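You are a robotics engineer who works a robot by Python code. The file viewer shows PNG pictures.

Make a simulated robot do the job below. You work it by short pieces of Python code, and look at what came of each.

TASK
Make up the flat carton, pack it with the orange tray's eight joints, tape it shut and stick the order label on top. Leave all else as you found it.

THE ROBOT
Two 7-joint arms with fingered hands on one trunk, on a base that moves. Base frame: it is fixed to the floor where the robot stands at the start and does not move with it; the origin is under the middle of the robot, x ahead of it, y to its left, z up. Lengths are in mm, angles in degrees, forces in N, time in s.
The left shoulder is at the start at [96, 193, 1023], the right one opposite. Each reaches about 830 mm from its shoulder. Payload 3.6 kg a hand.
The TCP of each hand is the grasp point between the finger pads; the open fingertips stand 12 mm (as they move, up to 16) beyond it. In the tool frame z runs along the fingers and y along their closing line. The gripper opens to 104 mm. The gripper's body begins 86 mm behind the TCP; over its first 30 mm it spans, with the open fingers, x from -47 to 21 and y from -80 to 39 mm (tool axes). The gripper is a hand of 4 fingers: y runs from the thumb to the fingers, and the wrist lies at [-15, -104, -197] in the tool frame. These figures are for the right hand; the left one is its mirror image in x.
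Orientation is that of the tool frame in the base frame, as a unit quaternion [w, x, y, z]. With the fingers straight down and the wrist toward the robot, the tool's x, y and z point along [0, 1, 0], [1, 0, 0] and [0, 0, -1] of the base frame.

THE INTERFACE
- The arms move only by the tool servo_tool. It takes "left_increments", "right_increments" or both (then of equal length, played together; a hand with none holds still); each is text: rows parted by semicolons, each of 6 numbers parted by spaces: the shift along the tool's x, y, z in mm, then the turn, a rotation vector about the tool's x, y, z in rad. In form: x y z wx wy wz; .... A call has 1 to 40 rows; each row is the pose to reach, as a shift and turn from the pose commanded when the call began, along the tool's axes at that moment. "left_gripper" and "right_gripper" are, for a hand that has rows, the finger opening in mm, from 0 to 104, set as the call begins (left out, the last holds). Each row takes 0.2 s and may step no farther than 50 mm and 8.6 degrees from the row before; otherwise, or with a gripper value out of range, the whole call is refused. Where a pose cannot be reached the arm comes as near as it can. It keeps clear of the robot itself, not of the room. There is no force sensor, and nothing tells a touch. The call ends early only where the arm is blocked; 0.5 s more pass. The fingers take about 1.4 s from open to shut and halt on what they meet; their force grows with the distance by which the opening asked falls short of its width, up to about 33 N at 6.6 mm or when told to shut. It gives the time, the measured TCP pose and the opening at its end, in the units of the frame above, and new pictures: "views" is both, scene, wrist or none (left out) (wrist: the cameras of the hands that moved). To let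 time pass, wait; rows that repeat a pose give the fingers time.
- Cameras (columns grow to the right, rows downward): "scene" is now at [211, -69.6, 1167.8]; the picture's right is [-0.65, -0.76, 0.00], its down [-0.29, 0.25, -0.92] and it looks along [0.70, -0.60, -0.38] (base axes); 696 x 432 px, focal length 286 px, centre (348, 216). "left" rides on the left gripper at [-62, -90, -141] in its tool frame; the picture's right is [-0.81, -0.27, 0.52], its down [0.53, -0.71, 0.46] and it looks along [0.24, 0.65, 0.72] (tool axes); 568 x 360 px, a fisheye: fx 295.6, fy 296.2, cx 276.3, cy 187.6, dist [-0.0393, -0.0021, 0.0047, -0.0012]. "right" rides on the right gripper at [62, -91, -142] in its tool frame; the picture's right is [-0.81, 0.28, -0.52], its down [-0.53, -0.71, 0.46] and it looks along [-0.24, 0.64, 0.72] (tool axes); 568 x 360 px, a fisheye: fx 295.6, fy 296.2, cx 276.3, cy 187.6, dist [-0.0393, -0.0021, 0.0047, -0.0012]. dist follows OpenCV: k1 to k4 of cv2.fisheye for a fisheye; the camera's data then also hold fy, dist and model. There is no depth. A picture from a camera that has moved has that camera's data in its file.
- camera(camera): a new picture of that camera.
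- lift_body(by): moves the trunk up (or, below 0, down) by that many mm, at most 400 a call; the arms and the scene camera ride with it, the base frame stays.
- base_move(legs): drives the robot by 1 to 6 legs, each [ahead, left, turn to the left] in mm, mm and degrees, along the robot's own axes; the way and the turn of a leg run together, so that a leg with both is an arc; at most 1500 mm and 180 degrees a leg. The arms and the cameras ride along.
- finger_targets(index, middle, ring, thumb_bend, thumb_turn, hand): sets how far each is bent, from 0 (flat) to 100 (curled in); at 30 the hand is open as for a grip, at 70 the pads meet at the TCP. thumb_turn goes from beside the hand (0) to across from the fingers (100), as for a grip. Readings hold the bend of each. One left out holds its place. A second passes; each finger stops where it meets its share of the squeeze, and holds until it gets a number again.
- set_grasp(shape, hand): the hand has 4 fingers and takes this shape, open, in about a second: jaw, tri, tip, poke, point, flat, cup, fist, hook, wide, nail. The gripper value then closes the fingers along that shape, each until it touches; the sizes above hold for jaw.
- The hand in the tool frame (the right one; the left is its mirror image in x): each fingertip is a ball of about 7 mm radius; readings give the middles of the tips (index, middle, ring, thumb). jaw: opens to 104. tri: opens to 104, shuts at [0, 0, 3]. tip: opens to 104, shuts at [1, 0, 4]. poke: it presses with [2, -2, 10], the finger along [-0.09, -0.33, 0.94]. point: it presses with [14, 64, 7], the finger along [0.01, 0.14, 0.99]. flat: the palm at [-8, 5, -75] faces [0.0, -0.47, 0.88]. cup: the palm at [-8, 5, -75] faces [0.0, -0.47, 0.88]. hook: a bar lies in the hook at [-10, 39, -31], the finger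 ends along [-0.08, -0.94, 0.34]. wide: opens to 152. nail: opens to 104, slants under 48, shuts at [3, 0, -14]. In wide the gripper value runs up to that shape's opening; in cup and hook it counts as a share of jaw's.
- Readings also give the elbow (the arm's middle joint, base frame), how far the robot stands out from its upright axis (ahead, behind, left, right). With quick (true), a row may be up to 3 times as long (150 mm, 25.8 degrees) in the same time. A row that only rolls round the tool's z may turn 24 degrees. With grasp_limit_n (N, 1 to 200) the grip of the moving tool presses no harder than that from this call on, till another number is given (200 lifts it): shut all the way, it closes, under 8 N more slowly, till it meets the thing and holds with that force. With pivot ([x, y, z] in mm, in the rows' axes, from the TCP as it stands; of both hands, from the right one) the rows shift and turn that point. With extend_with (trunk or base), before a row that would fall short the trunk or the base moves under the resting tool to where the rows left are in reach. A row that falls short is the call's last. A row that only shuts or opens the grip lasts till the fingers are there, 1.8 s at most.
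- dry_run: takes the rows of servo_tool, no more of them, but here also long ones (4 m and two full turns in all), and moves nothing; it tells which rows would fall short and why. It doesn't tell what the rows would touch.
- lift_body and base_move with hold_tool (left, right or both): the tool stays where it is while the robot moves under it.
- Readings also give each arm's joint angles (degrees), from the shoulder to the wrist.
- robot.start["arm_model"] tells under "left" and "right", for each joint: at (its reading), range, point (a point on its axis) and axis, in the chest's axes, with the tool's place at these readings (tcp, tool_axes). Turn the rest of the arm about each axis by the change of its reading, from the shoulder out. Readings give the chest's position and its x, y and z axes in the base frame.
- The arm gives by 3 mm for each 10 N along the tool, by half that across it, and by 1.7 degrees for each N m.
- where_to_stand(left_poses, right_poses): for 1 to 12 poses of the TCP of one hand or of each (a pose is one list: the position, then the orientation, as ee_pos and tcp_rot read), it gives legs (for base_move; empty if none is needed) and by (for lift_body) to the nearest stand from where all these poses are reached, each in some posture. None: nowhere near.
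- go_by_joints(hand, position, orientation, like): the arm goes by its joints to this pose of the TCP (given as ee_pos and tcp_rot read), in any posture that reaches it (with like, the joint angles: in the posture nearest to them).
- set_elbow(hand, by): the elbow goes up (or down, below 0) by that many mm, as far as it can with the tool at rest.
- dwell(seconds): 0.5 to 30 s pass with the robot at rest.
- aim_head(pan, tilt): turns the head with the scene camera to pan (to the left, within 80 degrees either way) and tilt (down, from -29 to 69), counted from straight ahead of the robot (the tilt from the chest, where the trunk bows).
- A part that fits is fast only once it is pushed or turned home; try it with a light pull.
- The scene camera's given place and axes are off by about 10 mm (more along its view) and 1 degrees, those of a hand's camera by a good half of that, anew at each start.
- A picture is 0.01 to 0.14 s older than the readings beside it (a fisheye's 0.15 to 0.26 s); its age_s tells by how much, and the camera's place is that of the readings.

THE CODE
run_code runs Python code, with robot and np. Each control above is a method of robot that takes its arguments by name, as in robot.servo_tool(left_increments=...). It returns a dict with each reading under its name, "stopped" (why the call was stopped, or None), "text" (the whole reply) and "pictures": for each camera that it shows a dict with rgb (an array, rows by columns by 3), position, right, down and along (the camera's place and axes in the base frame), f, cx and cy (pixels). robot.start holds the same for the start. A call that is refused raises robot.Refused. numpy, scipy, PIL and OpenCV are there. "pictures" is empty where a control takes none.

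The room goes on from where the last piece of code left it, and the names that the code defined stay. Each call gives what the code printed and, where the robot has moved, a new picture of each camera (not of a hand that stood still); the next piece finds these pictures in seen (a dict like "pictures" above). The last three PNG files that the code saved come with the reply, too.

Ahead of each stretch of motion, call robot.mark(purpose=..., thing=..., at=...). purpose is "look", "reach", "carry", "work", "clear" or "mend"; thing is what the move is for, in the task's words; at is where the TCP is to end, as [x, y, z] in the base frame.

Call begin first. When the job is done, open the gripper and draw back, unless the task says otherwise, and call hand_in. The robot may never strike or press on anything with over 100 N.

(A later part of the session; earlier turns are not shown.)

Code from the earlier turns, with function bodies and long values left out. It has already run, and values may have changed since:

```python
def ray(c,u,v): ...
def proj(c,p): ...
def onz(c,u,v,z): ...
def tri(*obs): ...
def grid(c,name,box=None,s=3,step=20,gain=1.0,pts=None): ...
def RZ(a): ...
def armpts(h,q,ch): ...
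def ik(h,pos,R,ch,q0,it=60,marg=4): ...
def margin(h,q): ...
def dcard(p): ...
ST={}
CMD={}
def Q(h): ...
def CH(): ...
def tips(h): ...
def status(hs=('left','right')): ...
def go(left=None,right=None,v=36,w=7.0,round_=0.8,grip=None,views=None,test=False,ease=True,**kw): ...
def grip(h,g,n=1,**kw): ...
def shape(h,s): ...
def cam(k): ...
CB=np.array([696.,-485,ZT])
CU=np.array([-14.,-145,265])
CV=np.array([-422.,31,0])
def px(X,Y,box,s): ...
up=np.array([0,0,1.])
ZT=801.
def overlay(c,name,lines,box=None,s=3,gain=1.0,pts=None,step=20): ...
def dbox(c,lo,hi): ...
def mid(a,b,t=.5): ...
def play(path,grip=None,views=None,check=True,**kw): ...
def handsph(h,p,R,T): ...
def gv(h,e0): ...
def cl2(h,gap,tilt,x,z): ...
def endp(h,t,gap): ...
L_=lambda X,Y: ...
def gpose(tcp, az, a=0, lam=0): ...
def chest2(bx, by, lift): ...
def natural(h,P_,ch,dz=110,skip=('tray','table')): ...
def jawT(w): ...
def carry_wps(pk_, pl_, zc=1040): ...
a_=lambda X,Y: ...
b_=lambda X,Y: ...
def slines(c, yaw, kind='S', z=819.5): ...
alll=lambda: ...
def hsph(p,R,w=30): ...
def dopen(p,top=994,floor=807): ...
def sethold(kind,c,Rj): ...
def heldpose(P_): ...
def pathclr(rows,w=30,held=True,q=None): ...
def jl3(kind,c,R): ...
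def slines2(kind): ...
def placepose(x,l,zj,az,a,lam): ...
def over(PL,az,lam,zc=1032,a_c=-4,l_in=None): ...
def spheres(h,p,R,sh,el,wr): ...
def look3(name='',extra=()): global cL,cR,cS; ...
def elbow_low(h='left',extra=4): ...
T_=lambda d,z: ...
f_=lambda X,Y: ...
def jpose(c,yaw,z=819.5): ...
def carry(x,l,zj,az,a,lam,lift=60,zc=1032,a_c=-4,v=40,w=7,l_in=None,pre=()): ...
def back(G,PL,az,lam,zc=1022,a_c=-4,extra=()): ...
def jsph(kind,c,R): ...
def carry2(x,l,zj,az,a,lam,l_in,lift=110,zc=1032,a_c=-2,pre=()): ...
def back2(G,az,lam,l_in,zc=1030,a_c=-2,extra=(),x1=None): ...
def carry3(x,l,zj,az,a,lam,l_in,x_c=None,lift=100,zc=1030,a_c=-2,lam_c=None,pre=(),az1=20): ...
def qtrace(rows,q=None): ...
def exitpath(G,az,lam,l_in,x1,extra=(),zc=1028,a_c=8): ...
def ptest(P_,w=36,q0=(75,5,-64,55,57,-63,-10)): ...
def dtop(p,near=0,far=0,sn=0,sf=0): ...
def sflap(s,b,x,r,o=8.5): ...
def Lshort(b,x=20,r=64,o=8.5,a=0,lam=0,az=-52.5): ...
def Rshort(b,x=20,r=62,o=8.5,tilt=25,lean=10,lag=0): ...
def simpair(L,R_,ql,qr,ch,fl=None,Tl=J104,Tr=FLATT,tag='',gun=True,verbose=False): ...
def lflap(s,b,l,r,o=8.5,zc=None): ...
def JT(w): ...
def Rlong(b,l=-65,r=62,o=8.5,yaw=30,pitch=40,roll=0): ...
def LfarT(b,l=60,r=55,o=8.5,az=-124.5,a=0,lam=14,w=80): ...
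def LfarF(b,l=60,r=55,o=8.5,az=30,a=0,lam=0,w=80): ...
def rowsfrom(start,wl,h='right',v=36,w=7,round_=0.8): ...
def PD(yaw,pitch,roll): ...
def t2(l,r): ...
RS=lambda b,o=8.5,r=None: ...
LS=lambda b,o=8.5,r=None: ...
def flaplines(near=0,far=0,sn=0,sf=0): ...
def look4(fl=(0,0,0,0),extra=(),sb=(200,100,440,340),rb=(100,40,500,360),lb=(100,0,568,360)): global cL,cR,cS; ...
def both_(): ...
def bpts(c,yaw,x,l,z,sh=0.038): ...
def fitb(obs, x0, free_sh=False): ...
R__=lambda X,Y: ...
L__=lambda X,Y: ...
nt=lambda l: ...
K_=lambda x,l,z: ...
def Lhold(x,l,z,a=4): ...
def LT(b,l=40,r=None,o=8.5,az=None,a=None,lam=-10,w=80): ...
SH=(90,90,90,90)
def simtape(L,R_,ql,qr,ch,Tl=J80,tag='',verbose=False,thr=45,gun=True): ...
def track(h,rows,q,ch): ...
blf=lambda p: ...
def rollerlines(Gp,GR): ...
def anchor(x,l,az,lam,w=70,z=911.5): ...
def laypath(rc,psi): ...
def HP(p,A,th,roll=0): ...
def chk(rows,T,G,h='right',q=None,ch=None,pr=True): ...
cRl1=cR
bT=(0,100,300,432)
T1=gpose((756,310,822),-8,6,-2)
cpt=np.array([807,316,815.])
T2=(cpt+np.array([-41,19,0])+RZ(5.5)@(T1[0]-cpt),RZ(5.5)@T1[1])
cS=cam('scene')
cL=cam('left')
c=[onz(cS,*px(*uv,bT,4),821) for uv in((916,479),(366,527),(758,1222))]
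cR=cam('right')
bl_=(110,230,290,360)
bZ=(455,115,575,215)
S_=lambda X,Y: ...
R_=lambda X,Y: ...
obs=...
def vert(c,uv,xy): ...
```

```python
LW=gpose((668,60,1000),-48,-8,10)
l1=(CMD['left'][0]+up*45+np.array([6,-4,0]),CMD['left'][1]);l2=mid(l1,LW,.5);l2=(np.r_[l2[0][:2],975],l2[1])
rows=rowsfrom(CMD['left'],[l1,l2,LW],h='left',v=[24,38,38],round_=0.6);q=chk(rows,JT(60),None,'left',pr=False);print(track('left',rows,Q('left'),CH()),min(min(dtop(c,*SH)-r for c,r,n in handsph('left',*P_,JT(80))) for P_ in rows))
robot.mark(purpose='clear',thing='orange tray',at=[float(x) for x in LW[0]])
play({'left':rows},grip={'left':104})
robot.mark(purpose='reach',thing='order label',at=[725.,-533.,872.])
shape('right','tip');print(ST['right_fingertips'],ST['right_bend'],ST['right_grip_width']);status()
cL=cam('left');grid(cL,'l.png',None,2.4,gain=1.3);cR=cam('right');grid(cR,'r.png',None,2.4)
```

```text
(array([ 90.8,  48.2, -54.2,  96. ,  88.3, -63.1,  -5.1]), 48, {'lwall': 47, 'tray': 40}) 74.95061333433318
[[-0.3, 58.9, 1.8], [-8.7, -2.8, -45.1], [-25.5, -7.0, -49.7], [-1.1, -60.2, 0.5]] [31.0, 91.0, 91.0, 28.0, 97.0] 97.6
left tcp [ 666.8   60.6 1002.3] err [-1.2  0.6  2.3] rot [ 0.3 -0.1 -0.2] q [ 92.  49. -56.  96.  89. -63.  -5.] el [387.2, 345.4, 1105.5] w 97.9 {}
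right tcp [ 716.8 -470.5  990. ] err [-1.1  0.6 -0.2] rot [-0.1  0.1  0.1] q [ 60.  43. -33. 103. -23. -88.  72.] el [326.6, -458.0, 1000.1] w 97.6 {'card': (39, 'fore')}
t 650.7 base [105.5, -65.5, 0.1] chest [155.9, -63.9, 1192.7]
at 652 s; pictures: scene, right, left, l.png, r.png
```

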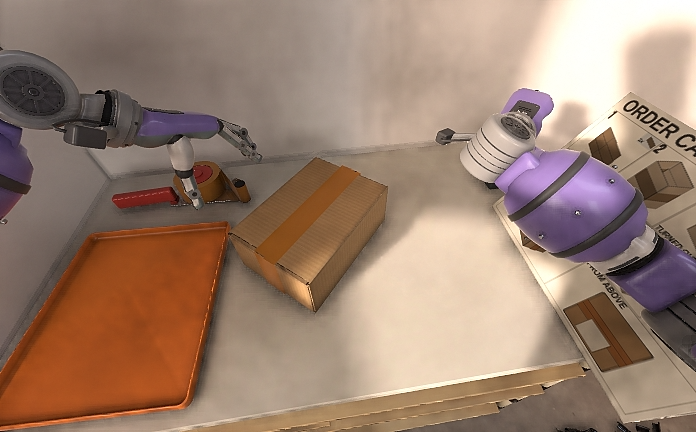

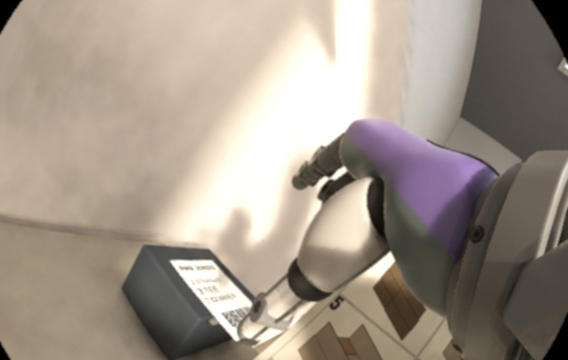

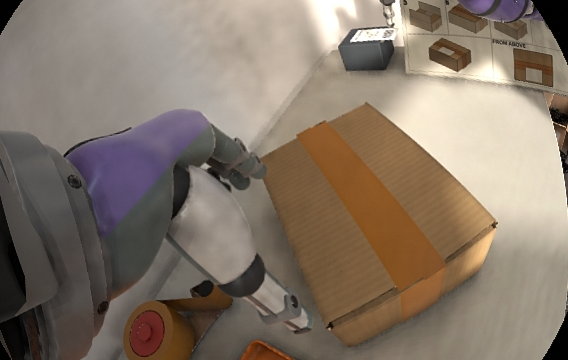

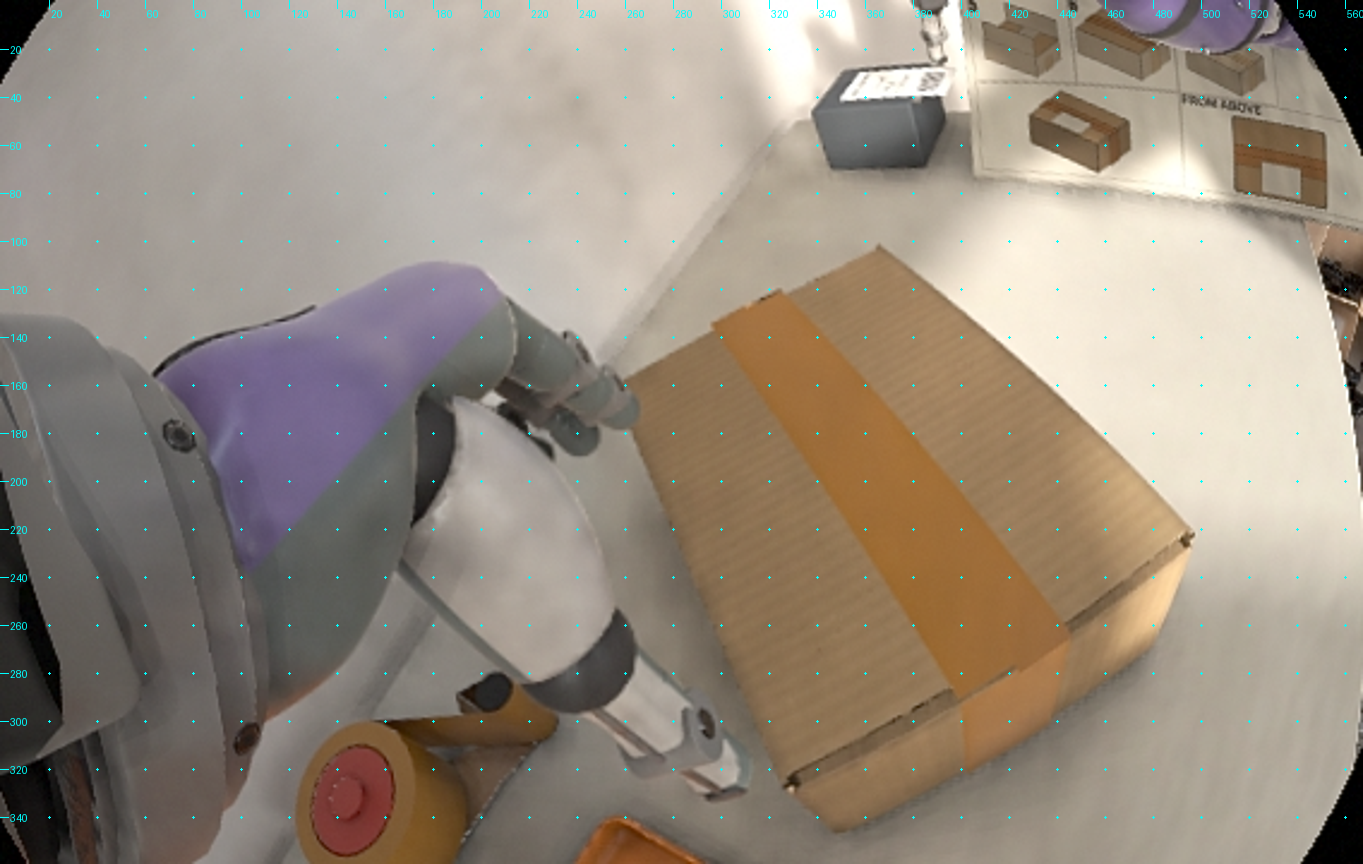

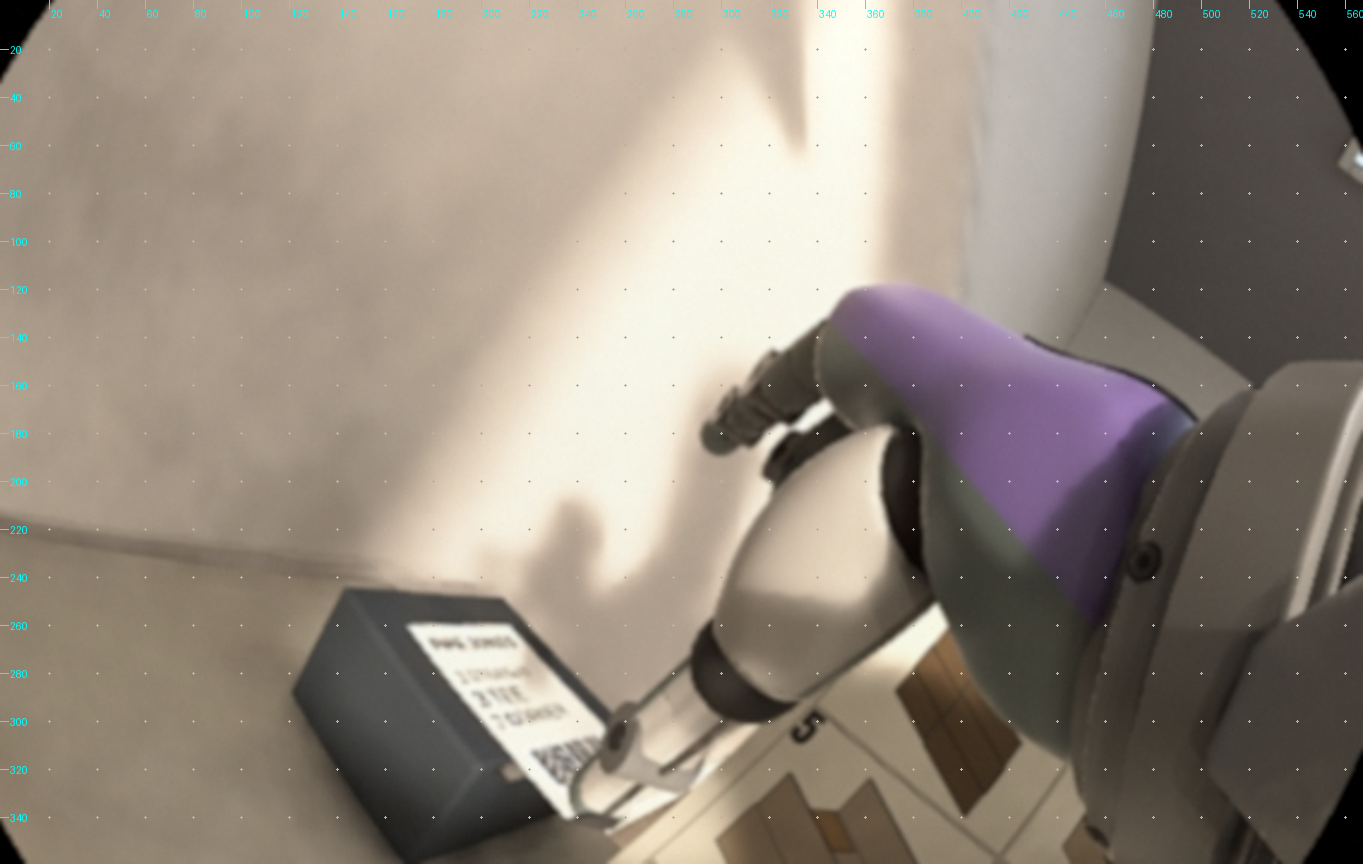

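```python
bq=(330,0,430,85);grid(cL,'l.png',bq,12,gain=0.6,step=10)
br=(200,260,400,360);grid(cR,'r.png',br,7,gain=0.6,step=10)
```

```text
at 652 s; pictures: l.png, r.png
```

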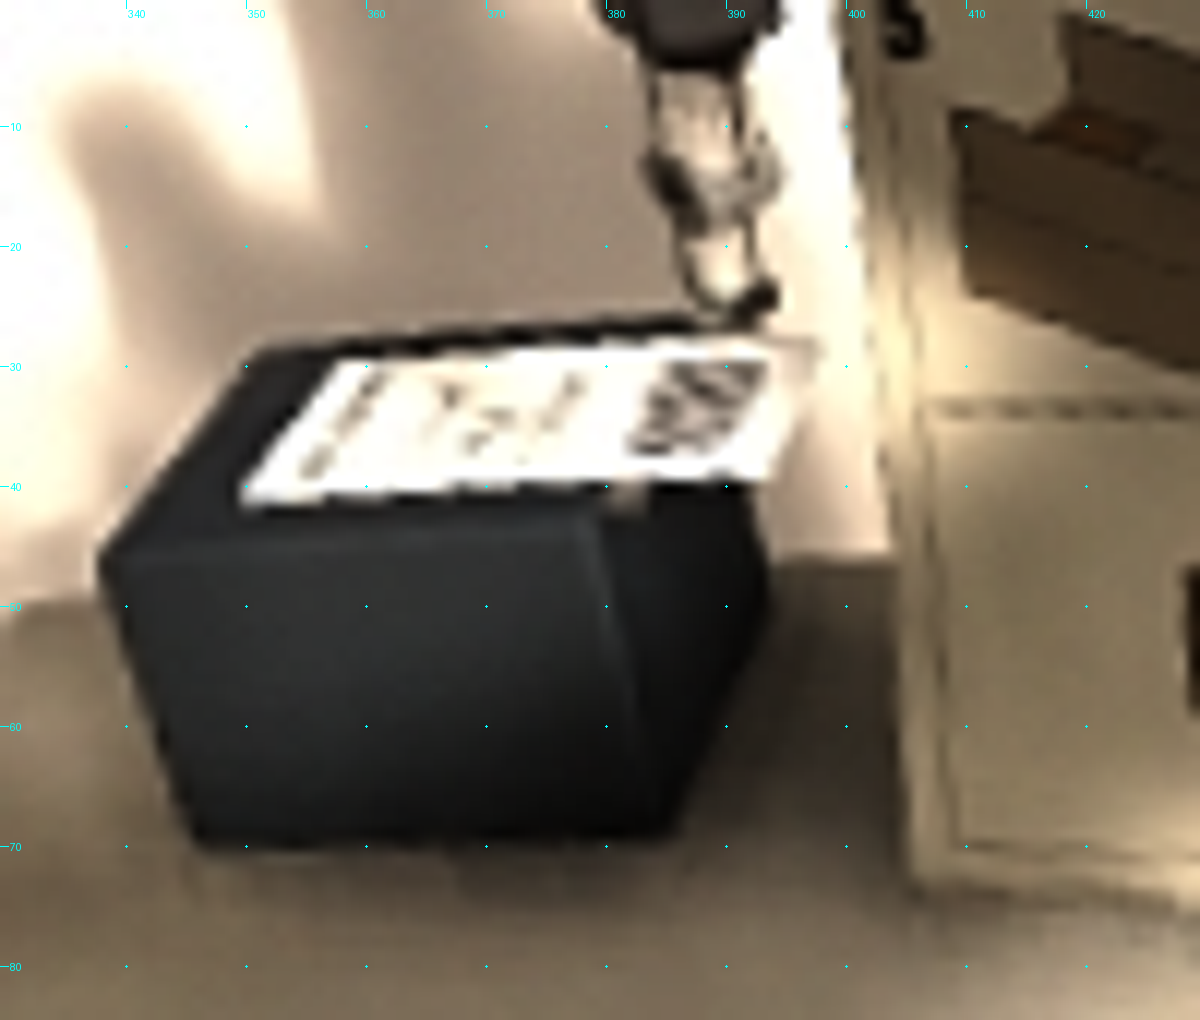

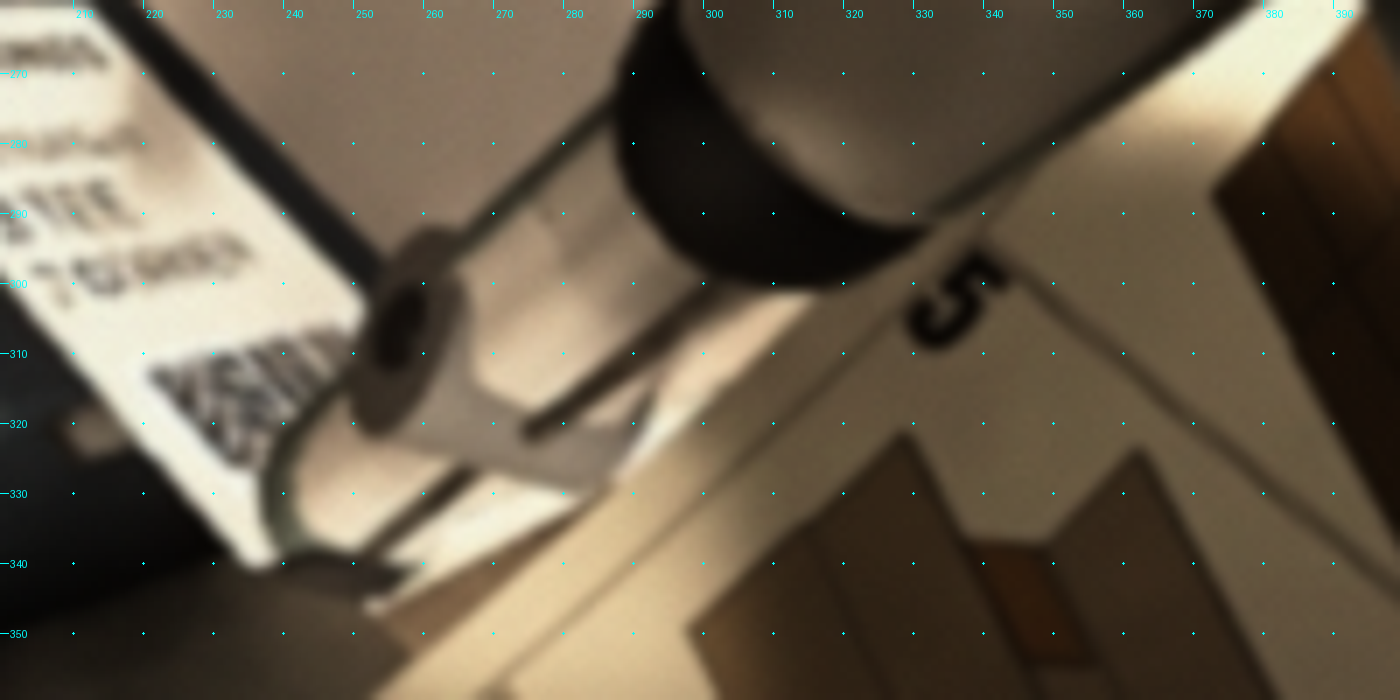

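```python
L_=lambda X,Y:px(X,Y,bq,12);R2_=lambda X,Y:px(X,Y,br,7)
def plane_of(c,a,b):
    o,d1=ray(c,*a);_,d2=ray(c,*b);n=np.cross(d1,d2);return o,n/np.linalg.norm(n)
oL,nL=plane_of(cL,L_(836,10),L_(908,880));oR,nR=plane_of(cR,R2_(372,697),R2_(815,297));oS,nS=plane_of(cS,S_(336,828),S_(1075,213))
print('angles',np.degrees(np.arccos(abs(nL@nR))),np.degrees(np.arccos(abs(nL@nS))))
for z in(803,872,910,950):
    A=np.array([nL,nR,up]);p1=np.linalg.solve(A,[nL@oL,nR@oR,z]);A=np.array([nL,nS,up]);p2=np.linalg.solve(A,[nL@oL,nS@oS,z]);print(z,np.round(p1),np.round(p2))
print('corner',np.round(onz(cL,*L_(910,885),801)))
for nm,uv,z in(('lFL',(766,480),872),('lFR',(820,345),872),('lBL',(238,503),872),('bFL',(646,843),801),('bBL',(197,852),801),('bar',(643,508),866)): print(nm,np.round(onz(cL,*L_(*uv),z),1))
print(tri((cL,*L_(766,480)),(cRl1,*R_(940,843)),(cS,*S_(544,542))),tri((cL,*L_(238,503)),(cRl1,*R_(441,222)),(cS,*S_(328,269))))
print('thumb',tips('right')[3],(proj(cL,tips('right')[3])+.5-np.array(bq[:2]))*12)
```

```text
angles 5.19682638160862 22.296838891790124
803 [ 692. -485.  803.] [ 692. -488.  803.]
872 [ 689. -530.  872.] [ 688. -525.  872.]
910 [ 688. -555.  910.] [ 686. -545.  910.]
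950 [ 686. -581.  950.] [ 684. -566.  950.]
corner [ 691. -482.  801.]
lFL [ 712.2 -522.7  872. ]
lFR [ 710.8 -597.8  872. ]
lBL [ 827.4 -530.9  872. ]
bFL [ 749.6 -500.9  801. ]
bBL [ 851.2 -505.3  801. ]
bar [ 739.6 -525.5  866. ]
(array([ 710.8, -519.7,  872.6]), [0.9, 0.6, 1.4]) (array([ 823.9, -522.4,  875.9]), [0.3, 0.9, 0.7])
thumb [ 687.3 -437.3  949.3] [733.6 261.4]
at 652 s; pictures: none, as the robot has not moved
```

```python
AL,TH=-72,27;PIN=np.array([726,-534.5,872.5]);dA=RZ(AL)@np.array([1,0,0.])
def HP(p,A,th,roll=0):
    z=RZ(A)@np.array([np.cos(np.radians(th)),0,-np.sin(np.radians(th))]);y=RZ(A)@np.array([np.sin(np.radians(th)),0,np.cos(np.radians(th))])
    R=np.array([np.cross(y,z),y,z]).T@RZ(roll);return np.array(p,float)-R@np.array([0.5,0,4.]),R
PP=HP(PIN,AL,TH);P1=HP(PIN-dA*36,AL,TH);P0=HP(PIN-dA*48+up*30,AL+4,TH+4)
def tipsph(p,R,w):
    S=[]
    for pts,r in(([(0,w/2+7,3),(3,w/2+25,-14),(7,w/2+33,-38),(8,35,-65)],8.5),([(0,-w/2-7,3),(0,-w/2-22,-22),(2,-w/2-30,-48)],10),([(-8.7,-3,-45),(-9,5,-25),(-10,28,-22),(-10,38,-65)],9),([(-25.5,-7,-50),(-26,3,-28),(-27,26,-25),(-29,35,-65)],9)):
        pts=np.array(pts,float)
        for a,b in zip(pts[:-1],pts[1:]): S+=[(p+R@(a+(b-a)*t),r,'fing') for t in(0,.33,.66,1)]
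    S+=[(p+R@np.array([3,-w/2-30,-70]),18,'thumbbase')]
    return S
CB=np.array([691.5,-483,799.]);CU=np.array([-13.,-147,264]);print(CV)
def ddisp(c): return dbox(RZ(3)@(c-np.array([746,-501,0])),[0,-122,ZT],[106,0,872])
def lchk(rows,w=26,q=None,ch=None):
    q=Q('right') if q is None else q;ch=ch or CH()
    for i,P_ in enumerate(rows):
        q,e=ik('right',*P_,ch,q,it=25,marg=1);A=armpts('right',q,ch);S=spheres('right',*A)+tipsph(*P_,w)
        f=lambda fn:min((round(fn(c)-r),n) for c,r,n in S)
        print(i,np.round(P_[0]),np.round(q),round(margin('right',q)),round(e),'card',f(dcard),'disp',f(ddisp),'box',f(lambda c:dtop(c,*SH)),'tab',f(lambda c:np.hypot(max(372-c[0],0),c[2]-ZT)))
    return q
rows=rowsfrom(CMD['right'],[P0,P1,PP],v=[26,14,10],round_=0.4);q=lchk(rows)
```

```text
[-422.   31.    0.]
0 [ 717. -472.  985.] [ 60.  42. -33. 102. -26. -88.  73.] 27 0 card (39, 'fore') disp (101, 'fing') box (125, 'cam') tab (142, 'fore')
1 [ 716. -475.  968.] [ 59.  40. -36.  98. -32. -89.  77.] 26 0 card (43, 'fore') disp (85, 'fing') box (100, 'cam') tab (133, 'fore')
2 [ 713. -479.  945.] [ 59.  37. -39.  91. -41. -91.  83.] 24 0 card (52, 'fore') disp (64, 'fing') box (70, 'cam') tab (116, 'fore')
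3 [ 711. -483.  922.] [ 59.  33. -41.  82. -48. -93.  89.] 22 0 card (51, 'fing') disp (46, 'fing') box (51, 'cam') tab (88, 'fore')
4 [ 710. -487.  902.] [ 60.  29. -43.  73. -54. -94.  95.] 21 0 card (37, 'fing') disp (36, 'fing') box (52, 'cam') tab (63, 'fore')
5 [ 711. -492.  889.] [ 61.  27. -44.  66. -56. -94.  98.] 21 0 card (29, 'fing') disp (30, 'fing') box (55, 'fore') tab (44, 'fore')
6 [ 713. -496.  877.] [ 63.  24. -45.  59. -57. -94. 102.] 21 0 card (21, 'fing') disp (27, 'fing') box (51, 'fore') tab (26, 'fore')
7 [ 716. -504.  874.] [ 63.  24. -44.  56. -57. -93. 104.] 22 0 card (18, 'fing') disp (22, 'fing') box (55, 'fore') tab (22, 'fore')
8 [ 719. -514.  874.] [ 64.  24. -44.  55. -57. -91. 104.] 24 0 card (18, 'fing') disp (19, 'fing') box (60, 'fore') tab (22, 'fore')
9 [ 722. -523.  874.] [ 65.  25. -44.  53. -57. -90. 105.] 25 0 card (12, 'fing') disp (16, 'fing') box (66, 'fore') tab (22, 'fore')
10 [ 724. -529.  874.] [ 65.  25. -44.  52. -57. -89. 106.] 26 0 card (8, 'fing') disp (13, 'fing') box (71, 'fore') tab (22, 'fore')
11 [ 724. -531.  874.] [ 65.  25. -44.  51. -57. -89. 106.] 26 0 card (6, 'fing') disp (12, 'fing') box (72, 'fore') tab (22, 'fore')
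at 652 s; pictures: none, as the robot has not moved
```

```python
robot.mark(purpose='reach',thing='order label',at=[float(x) for x in PP[0]])
go(right=[P0,P1],v=[26,14],round_=0.4,grip={'right':28});status(('right',));print(np.round(tips('right'),1),ST['right_fingertips'])
LAB=[np.array(p) for p in([711.5,-521,872.5],[828,-527,872.5],[824,-605,872.5],[707.5,-599,872.5])];LL=[(LAB[i],LAB[(i+1)%4]) for i in range(4)]
cR=cam('right');overlay(cR,'r.png',LL,(120,120,400,330),5,gain=0.9,pts=list(tips('right')[[0,3]])+[PIN])
cL=cam('left');overlay(cL,'l.png',LL,(330,0,450,85),10,gain=0.8,pts=list(tips('right')[[0,3]]))
```

```text
right tcp [ 715.  -495.9  873.1] err [ 1.7  1.1 -1.2] rot [ 0.  -0.1  0.3] q [ 63.  24. -45.  57. -58. -94. 104.] el [362.4, -361.7, 957.8] w 23.8 {'table': (23, 'fore')}
t 655.1 base [105.5, -65.5, 0.1] chest [155.9, -64.3, 1195.8]
[[ 719.2 -507.9  888.5]
 [ 692.5 -457.4  890.6]
 [ 675.  -453.2  892.1]
 [ 712.8 -489.7  853.9]] [[0.3, 19.5, 4.3], [-9.2, -4.2, -46.8], [-24.5, -7.1, -56.0], [-0.2, -20.1, 2.9]]
at 657 s; pictures: scene, right, r.png, l.png
```

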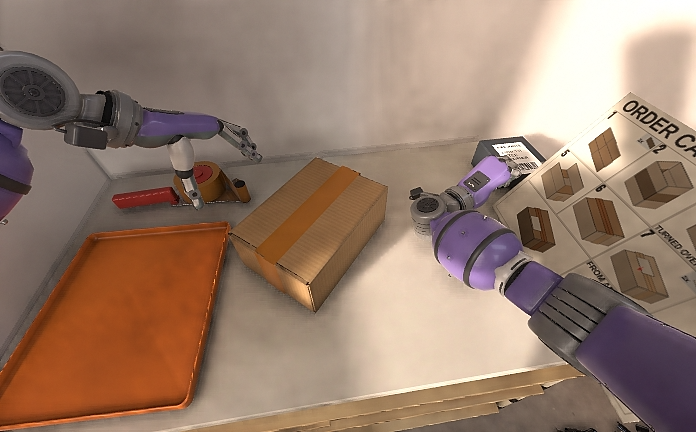

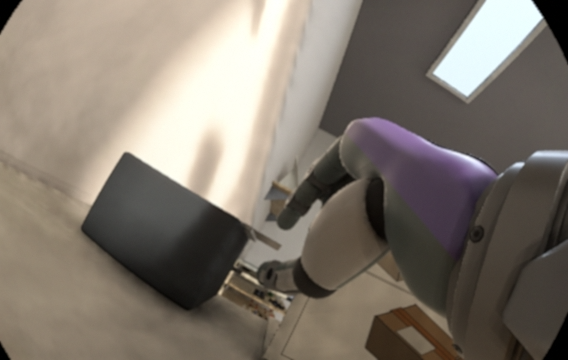

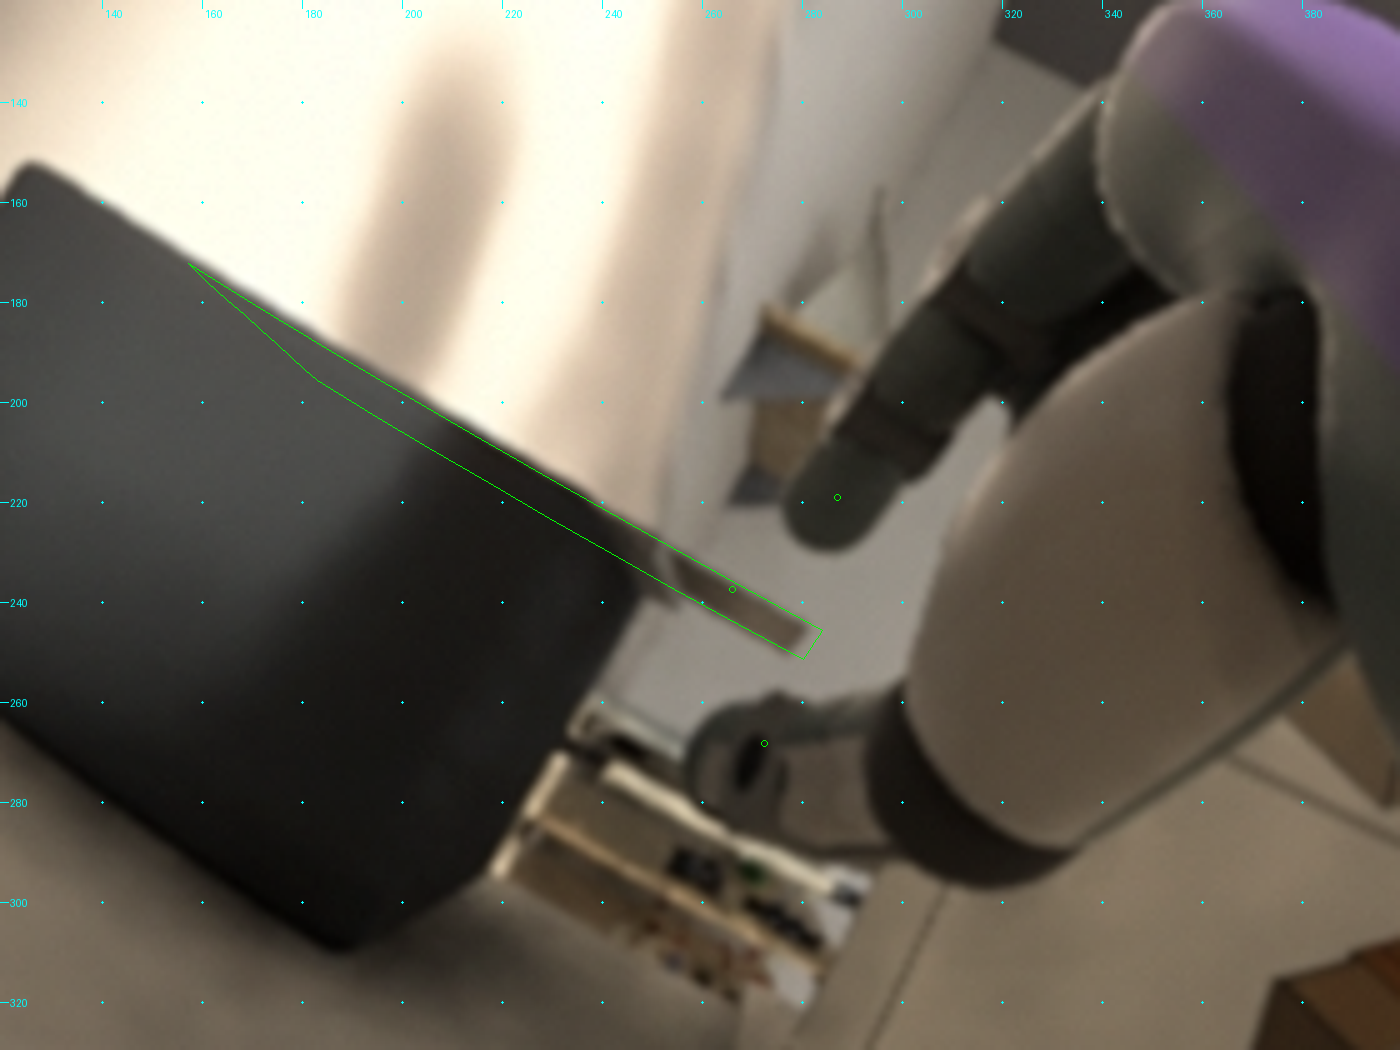

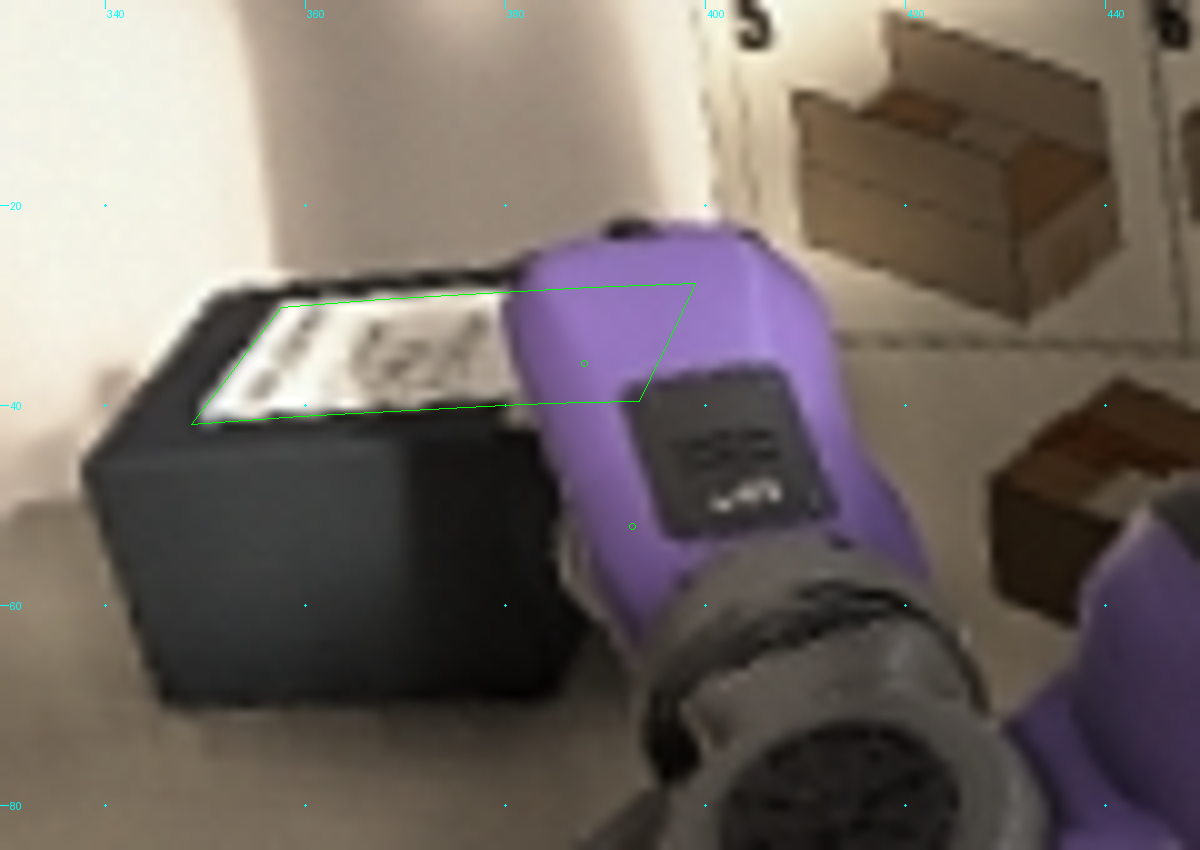

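```python
PIN=np.array([725,-538,873.7]);PP=HP(PIN,AL,TH)
go(right=[PP],v=10);print(np.round(tips('right'),1),gv('right',np.zeros(3)))
cR=cam('right');overlay(cR,'r.png',LL,(120,120,400,330),5,gain=0.9,pts=list(tips('right')[[0,3]]))
cS=cam('scene');overlay(cS,'s.png',LL,(440,115,580,225),8,pts=list(tips('right')[[0,3]]))
```

```text
[[ 726.8 -546.5  892. ]
 [ 700.6 -495.9  892.5]
 [ 683.2 -492.7  893.9]
 [ 720.9 -527.1  854.4]] ('give x,l,z', array([-0.1,  0.6, -0.5]), 'rot', array([ 0. , -0.1,  0.1]))
at 662 s; pictures: scene, right, r.png, s.png
```

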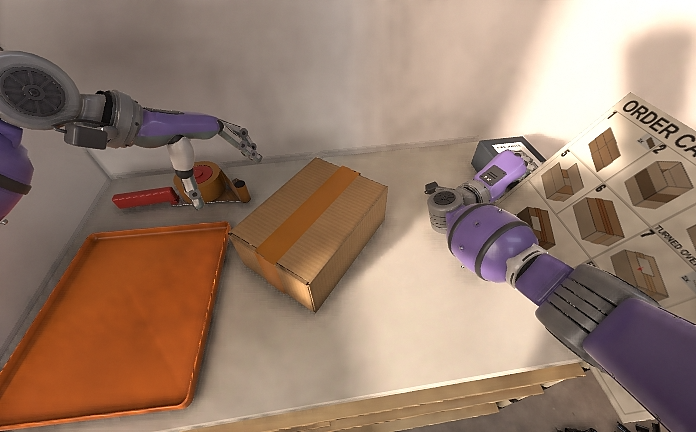

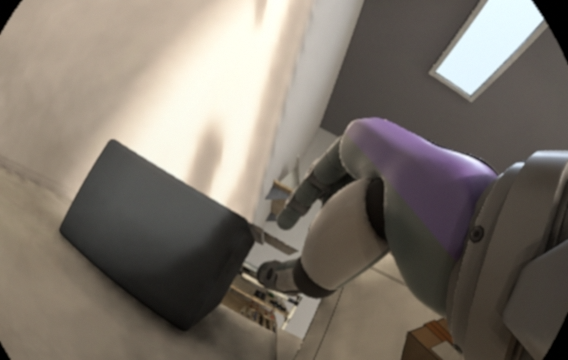

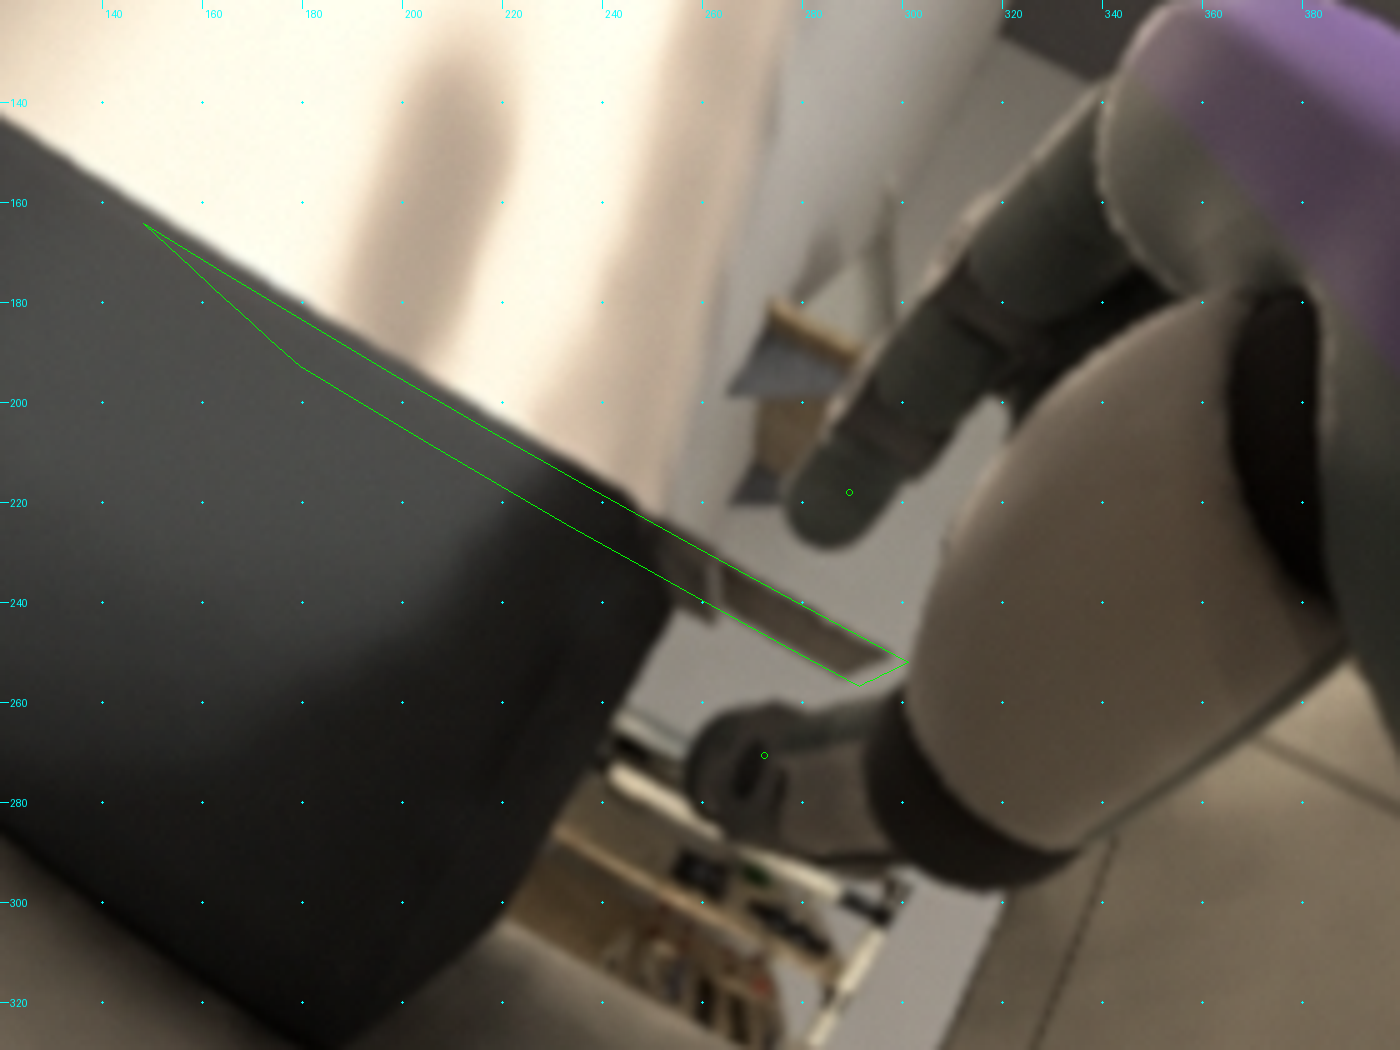

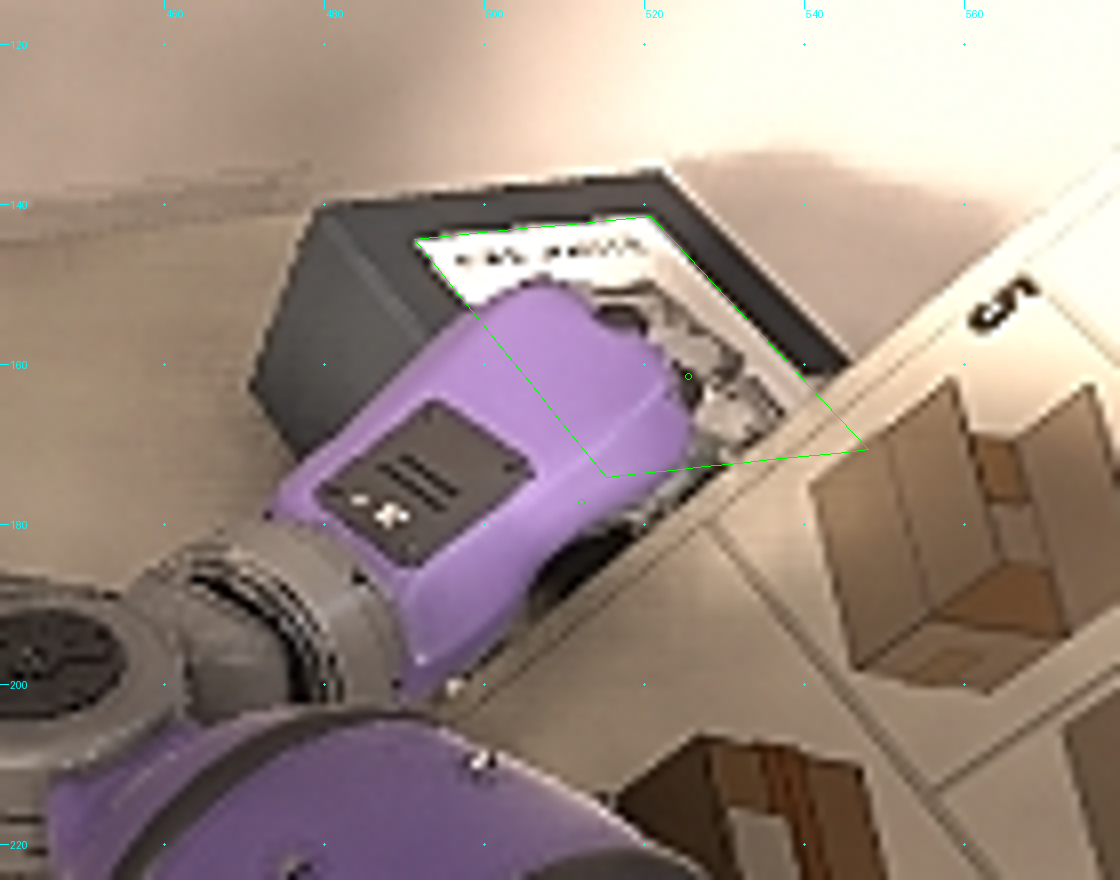

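```python
grip('right',0,grasp_limit_n=15);print(ST['right_grip_width'],np.round(tips('right'),1),ST['right_fingertips'],gv('right',np.zeros(3)))
cR=cam('right');overlay(cR,'r.png',LL,(120,120,400,330),5,gain=0.9,pts=list(tips('right')[[0,3]]))
cS=cam('scene');overlay(cS,'s.png',LL,(440,115,580,225),8,pts=list(tips('right')[[0,3]]))
cL=cam('left');overlay(cL,'l.png',LL,(330,0,450,85),10,gain=0.8)
```

```text
0.0 [[ 725.6 -540.7  881.2]
 [ 699.2 -494.7  896.4]
 [ 681.  -491.2  896.7]
 [ 722.7 -535.9  872.2]] [[1.8, 6.1, 3.2], [-8.8, -3.8, -50.0], [-25.0, -7.5, -58.2], [0.6, -4.4, 2.4]] ('give x,l,z', array([-1.7,  0.2,  1.7]), 'rot', array([-0.2, -0.1,  0.2]))
at 668 s; pictures: scene, right, r.png, s.png, l.png
```

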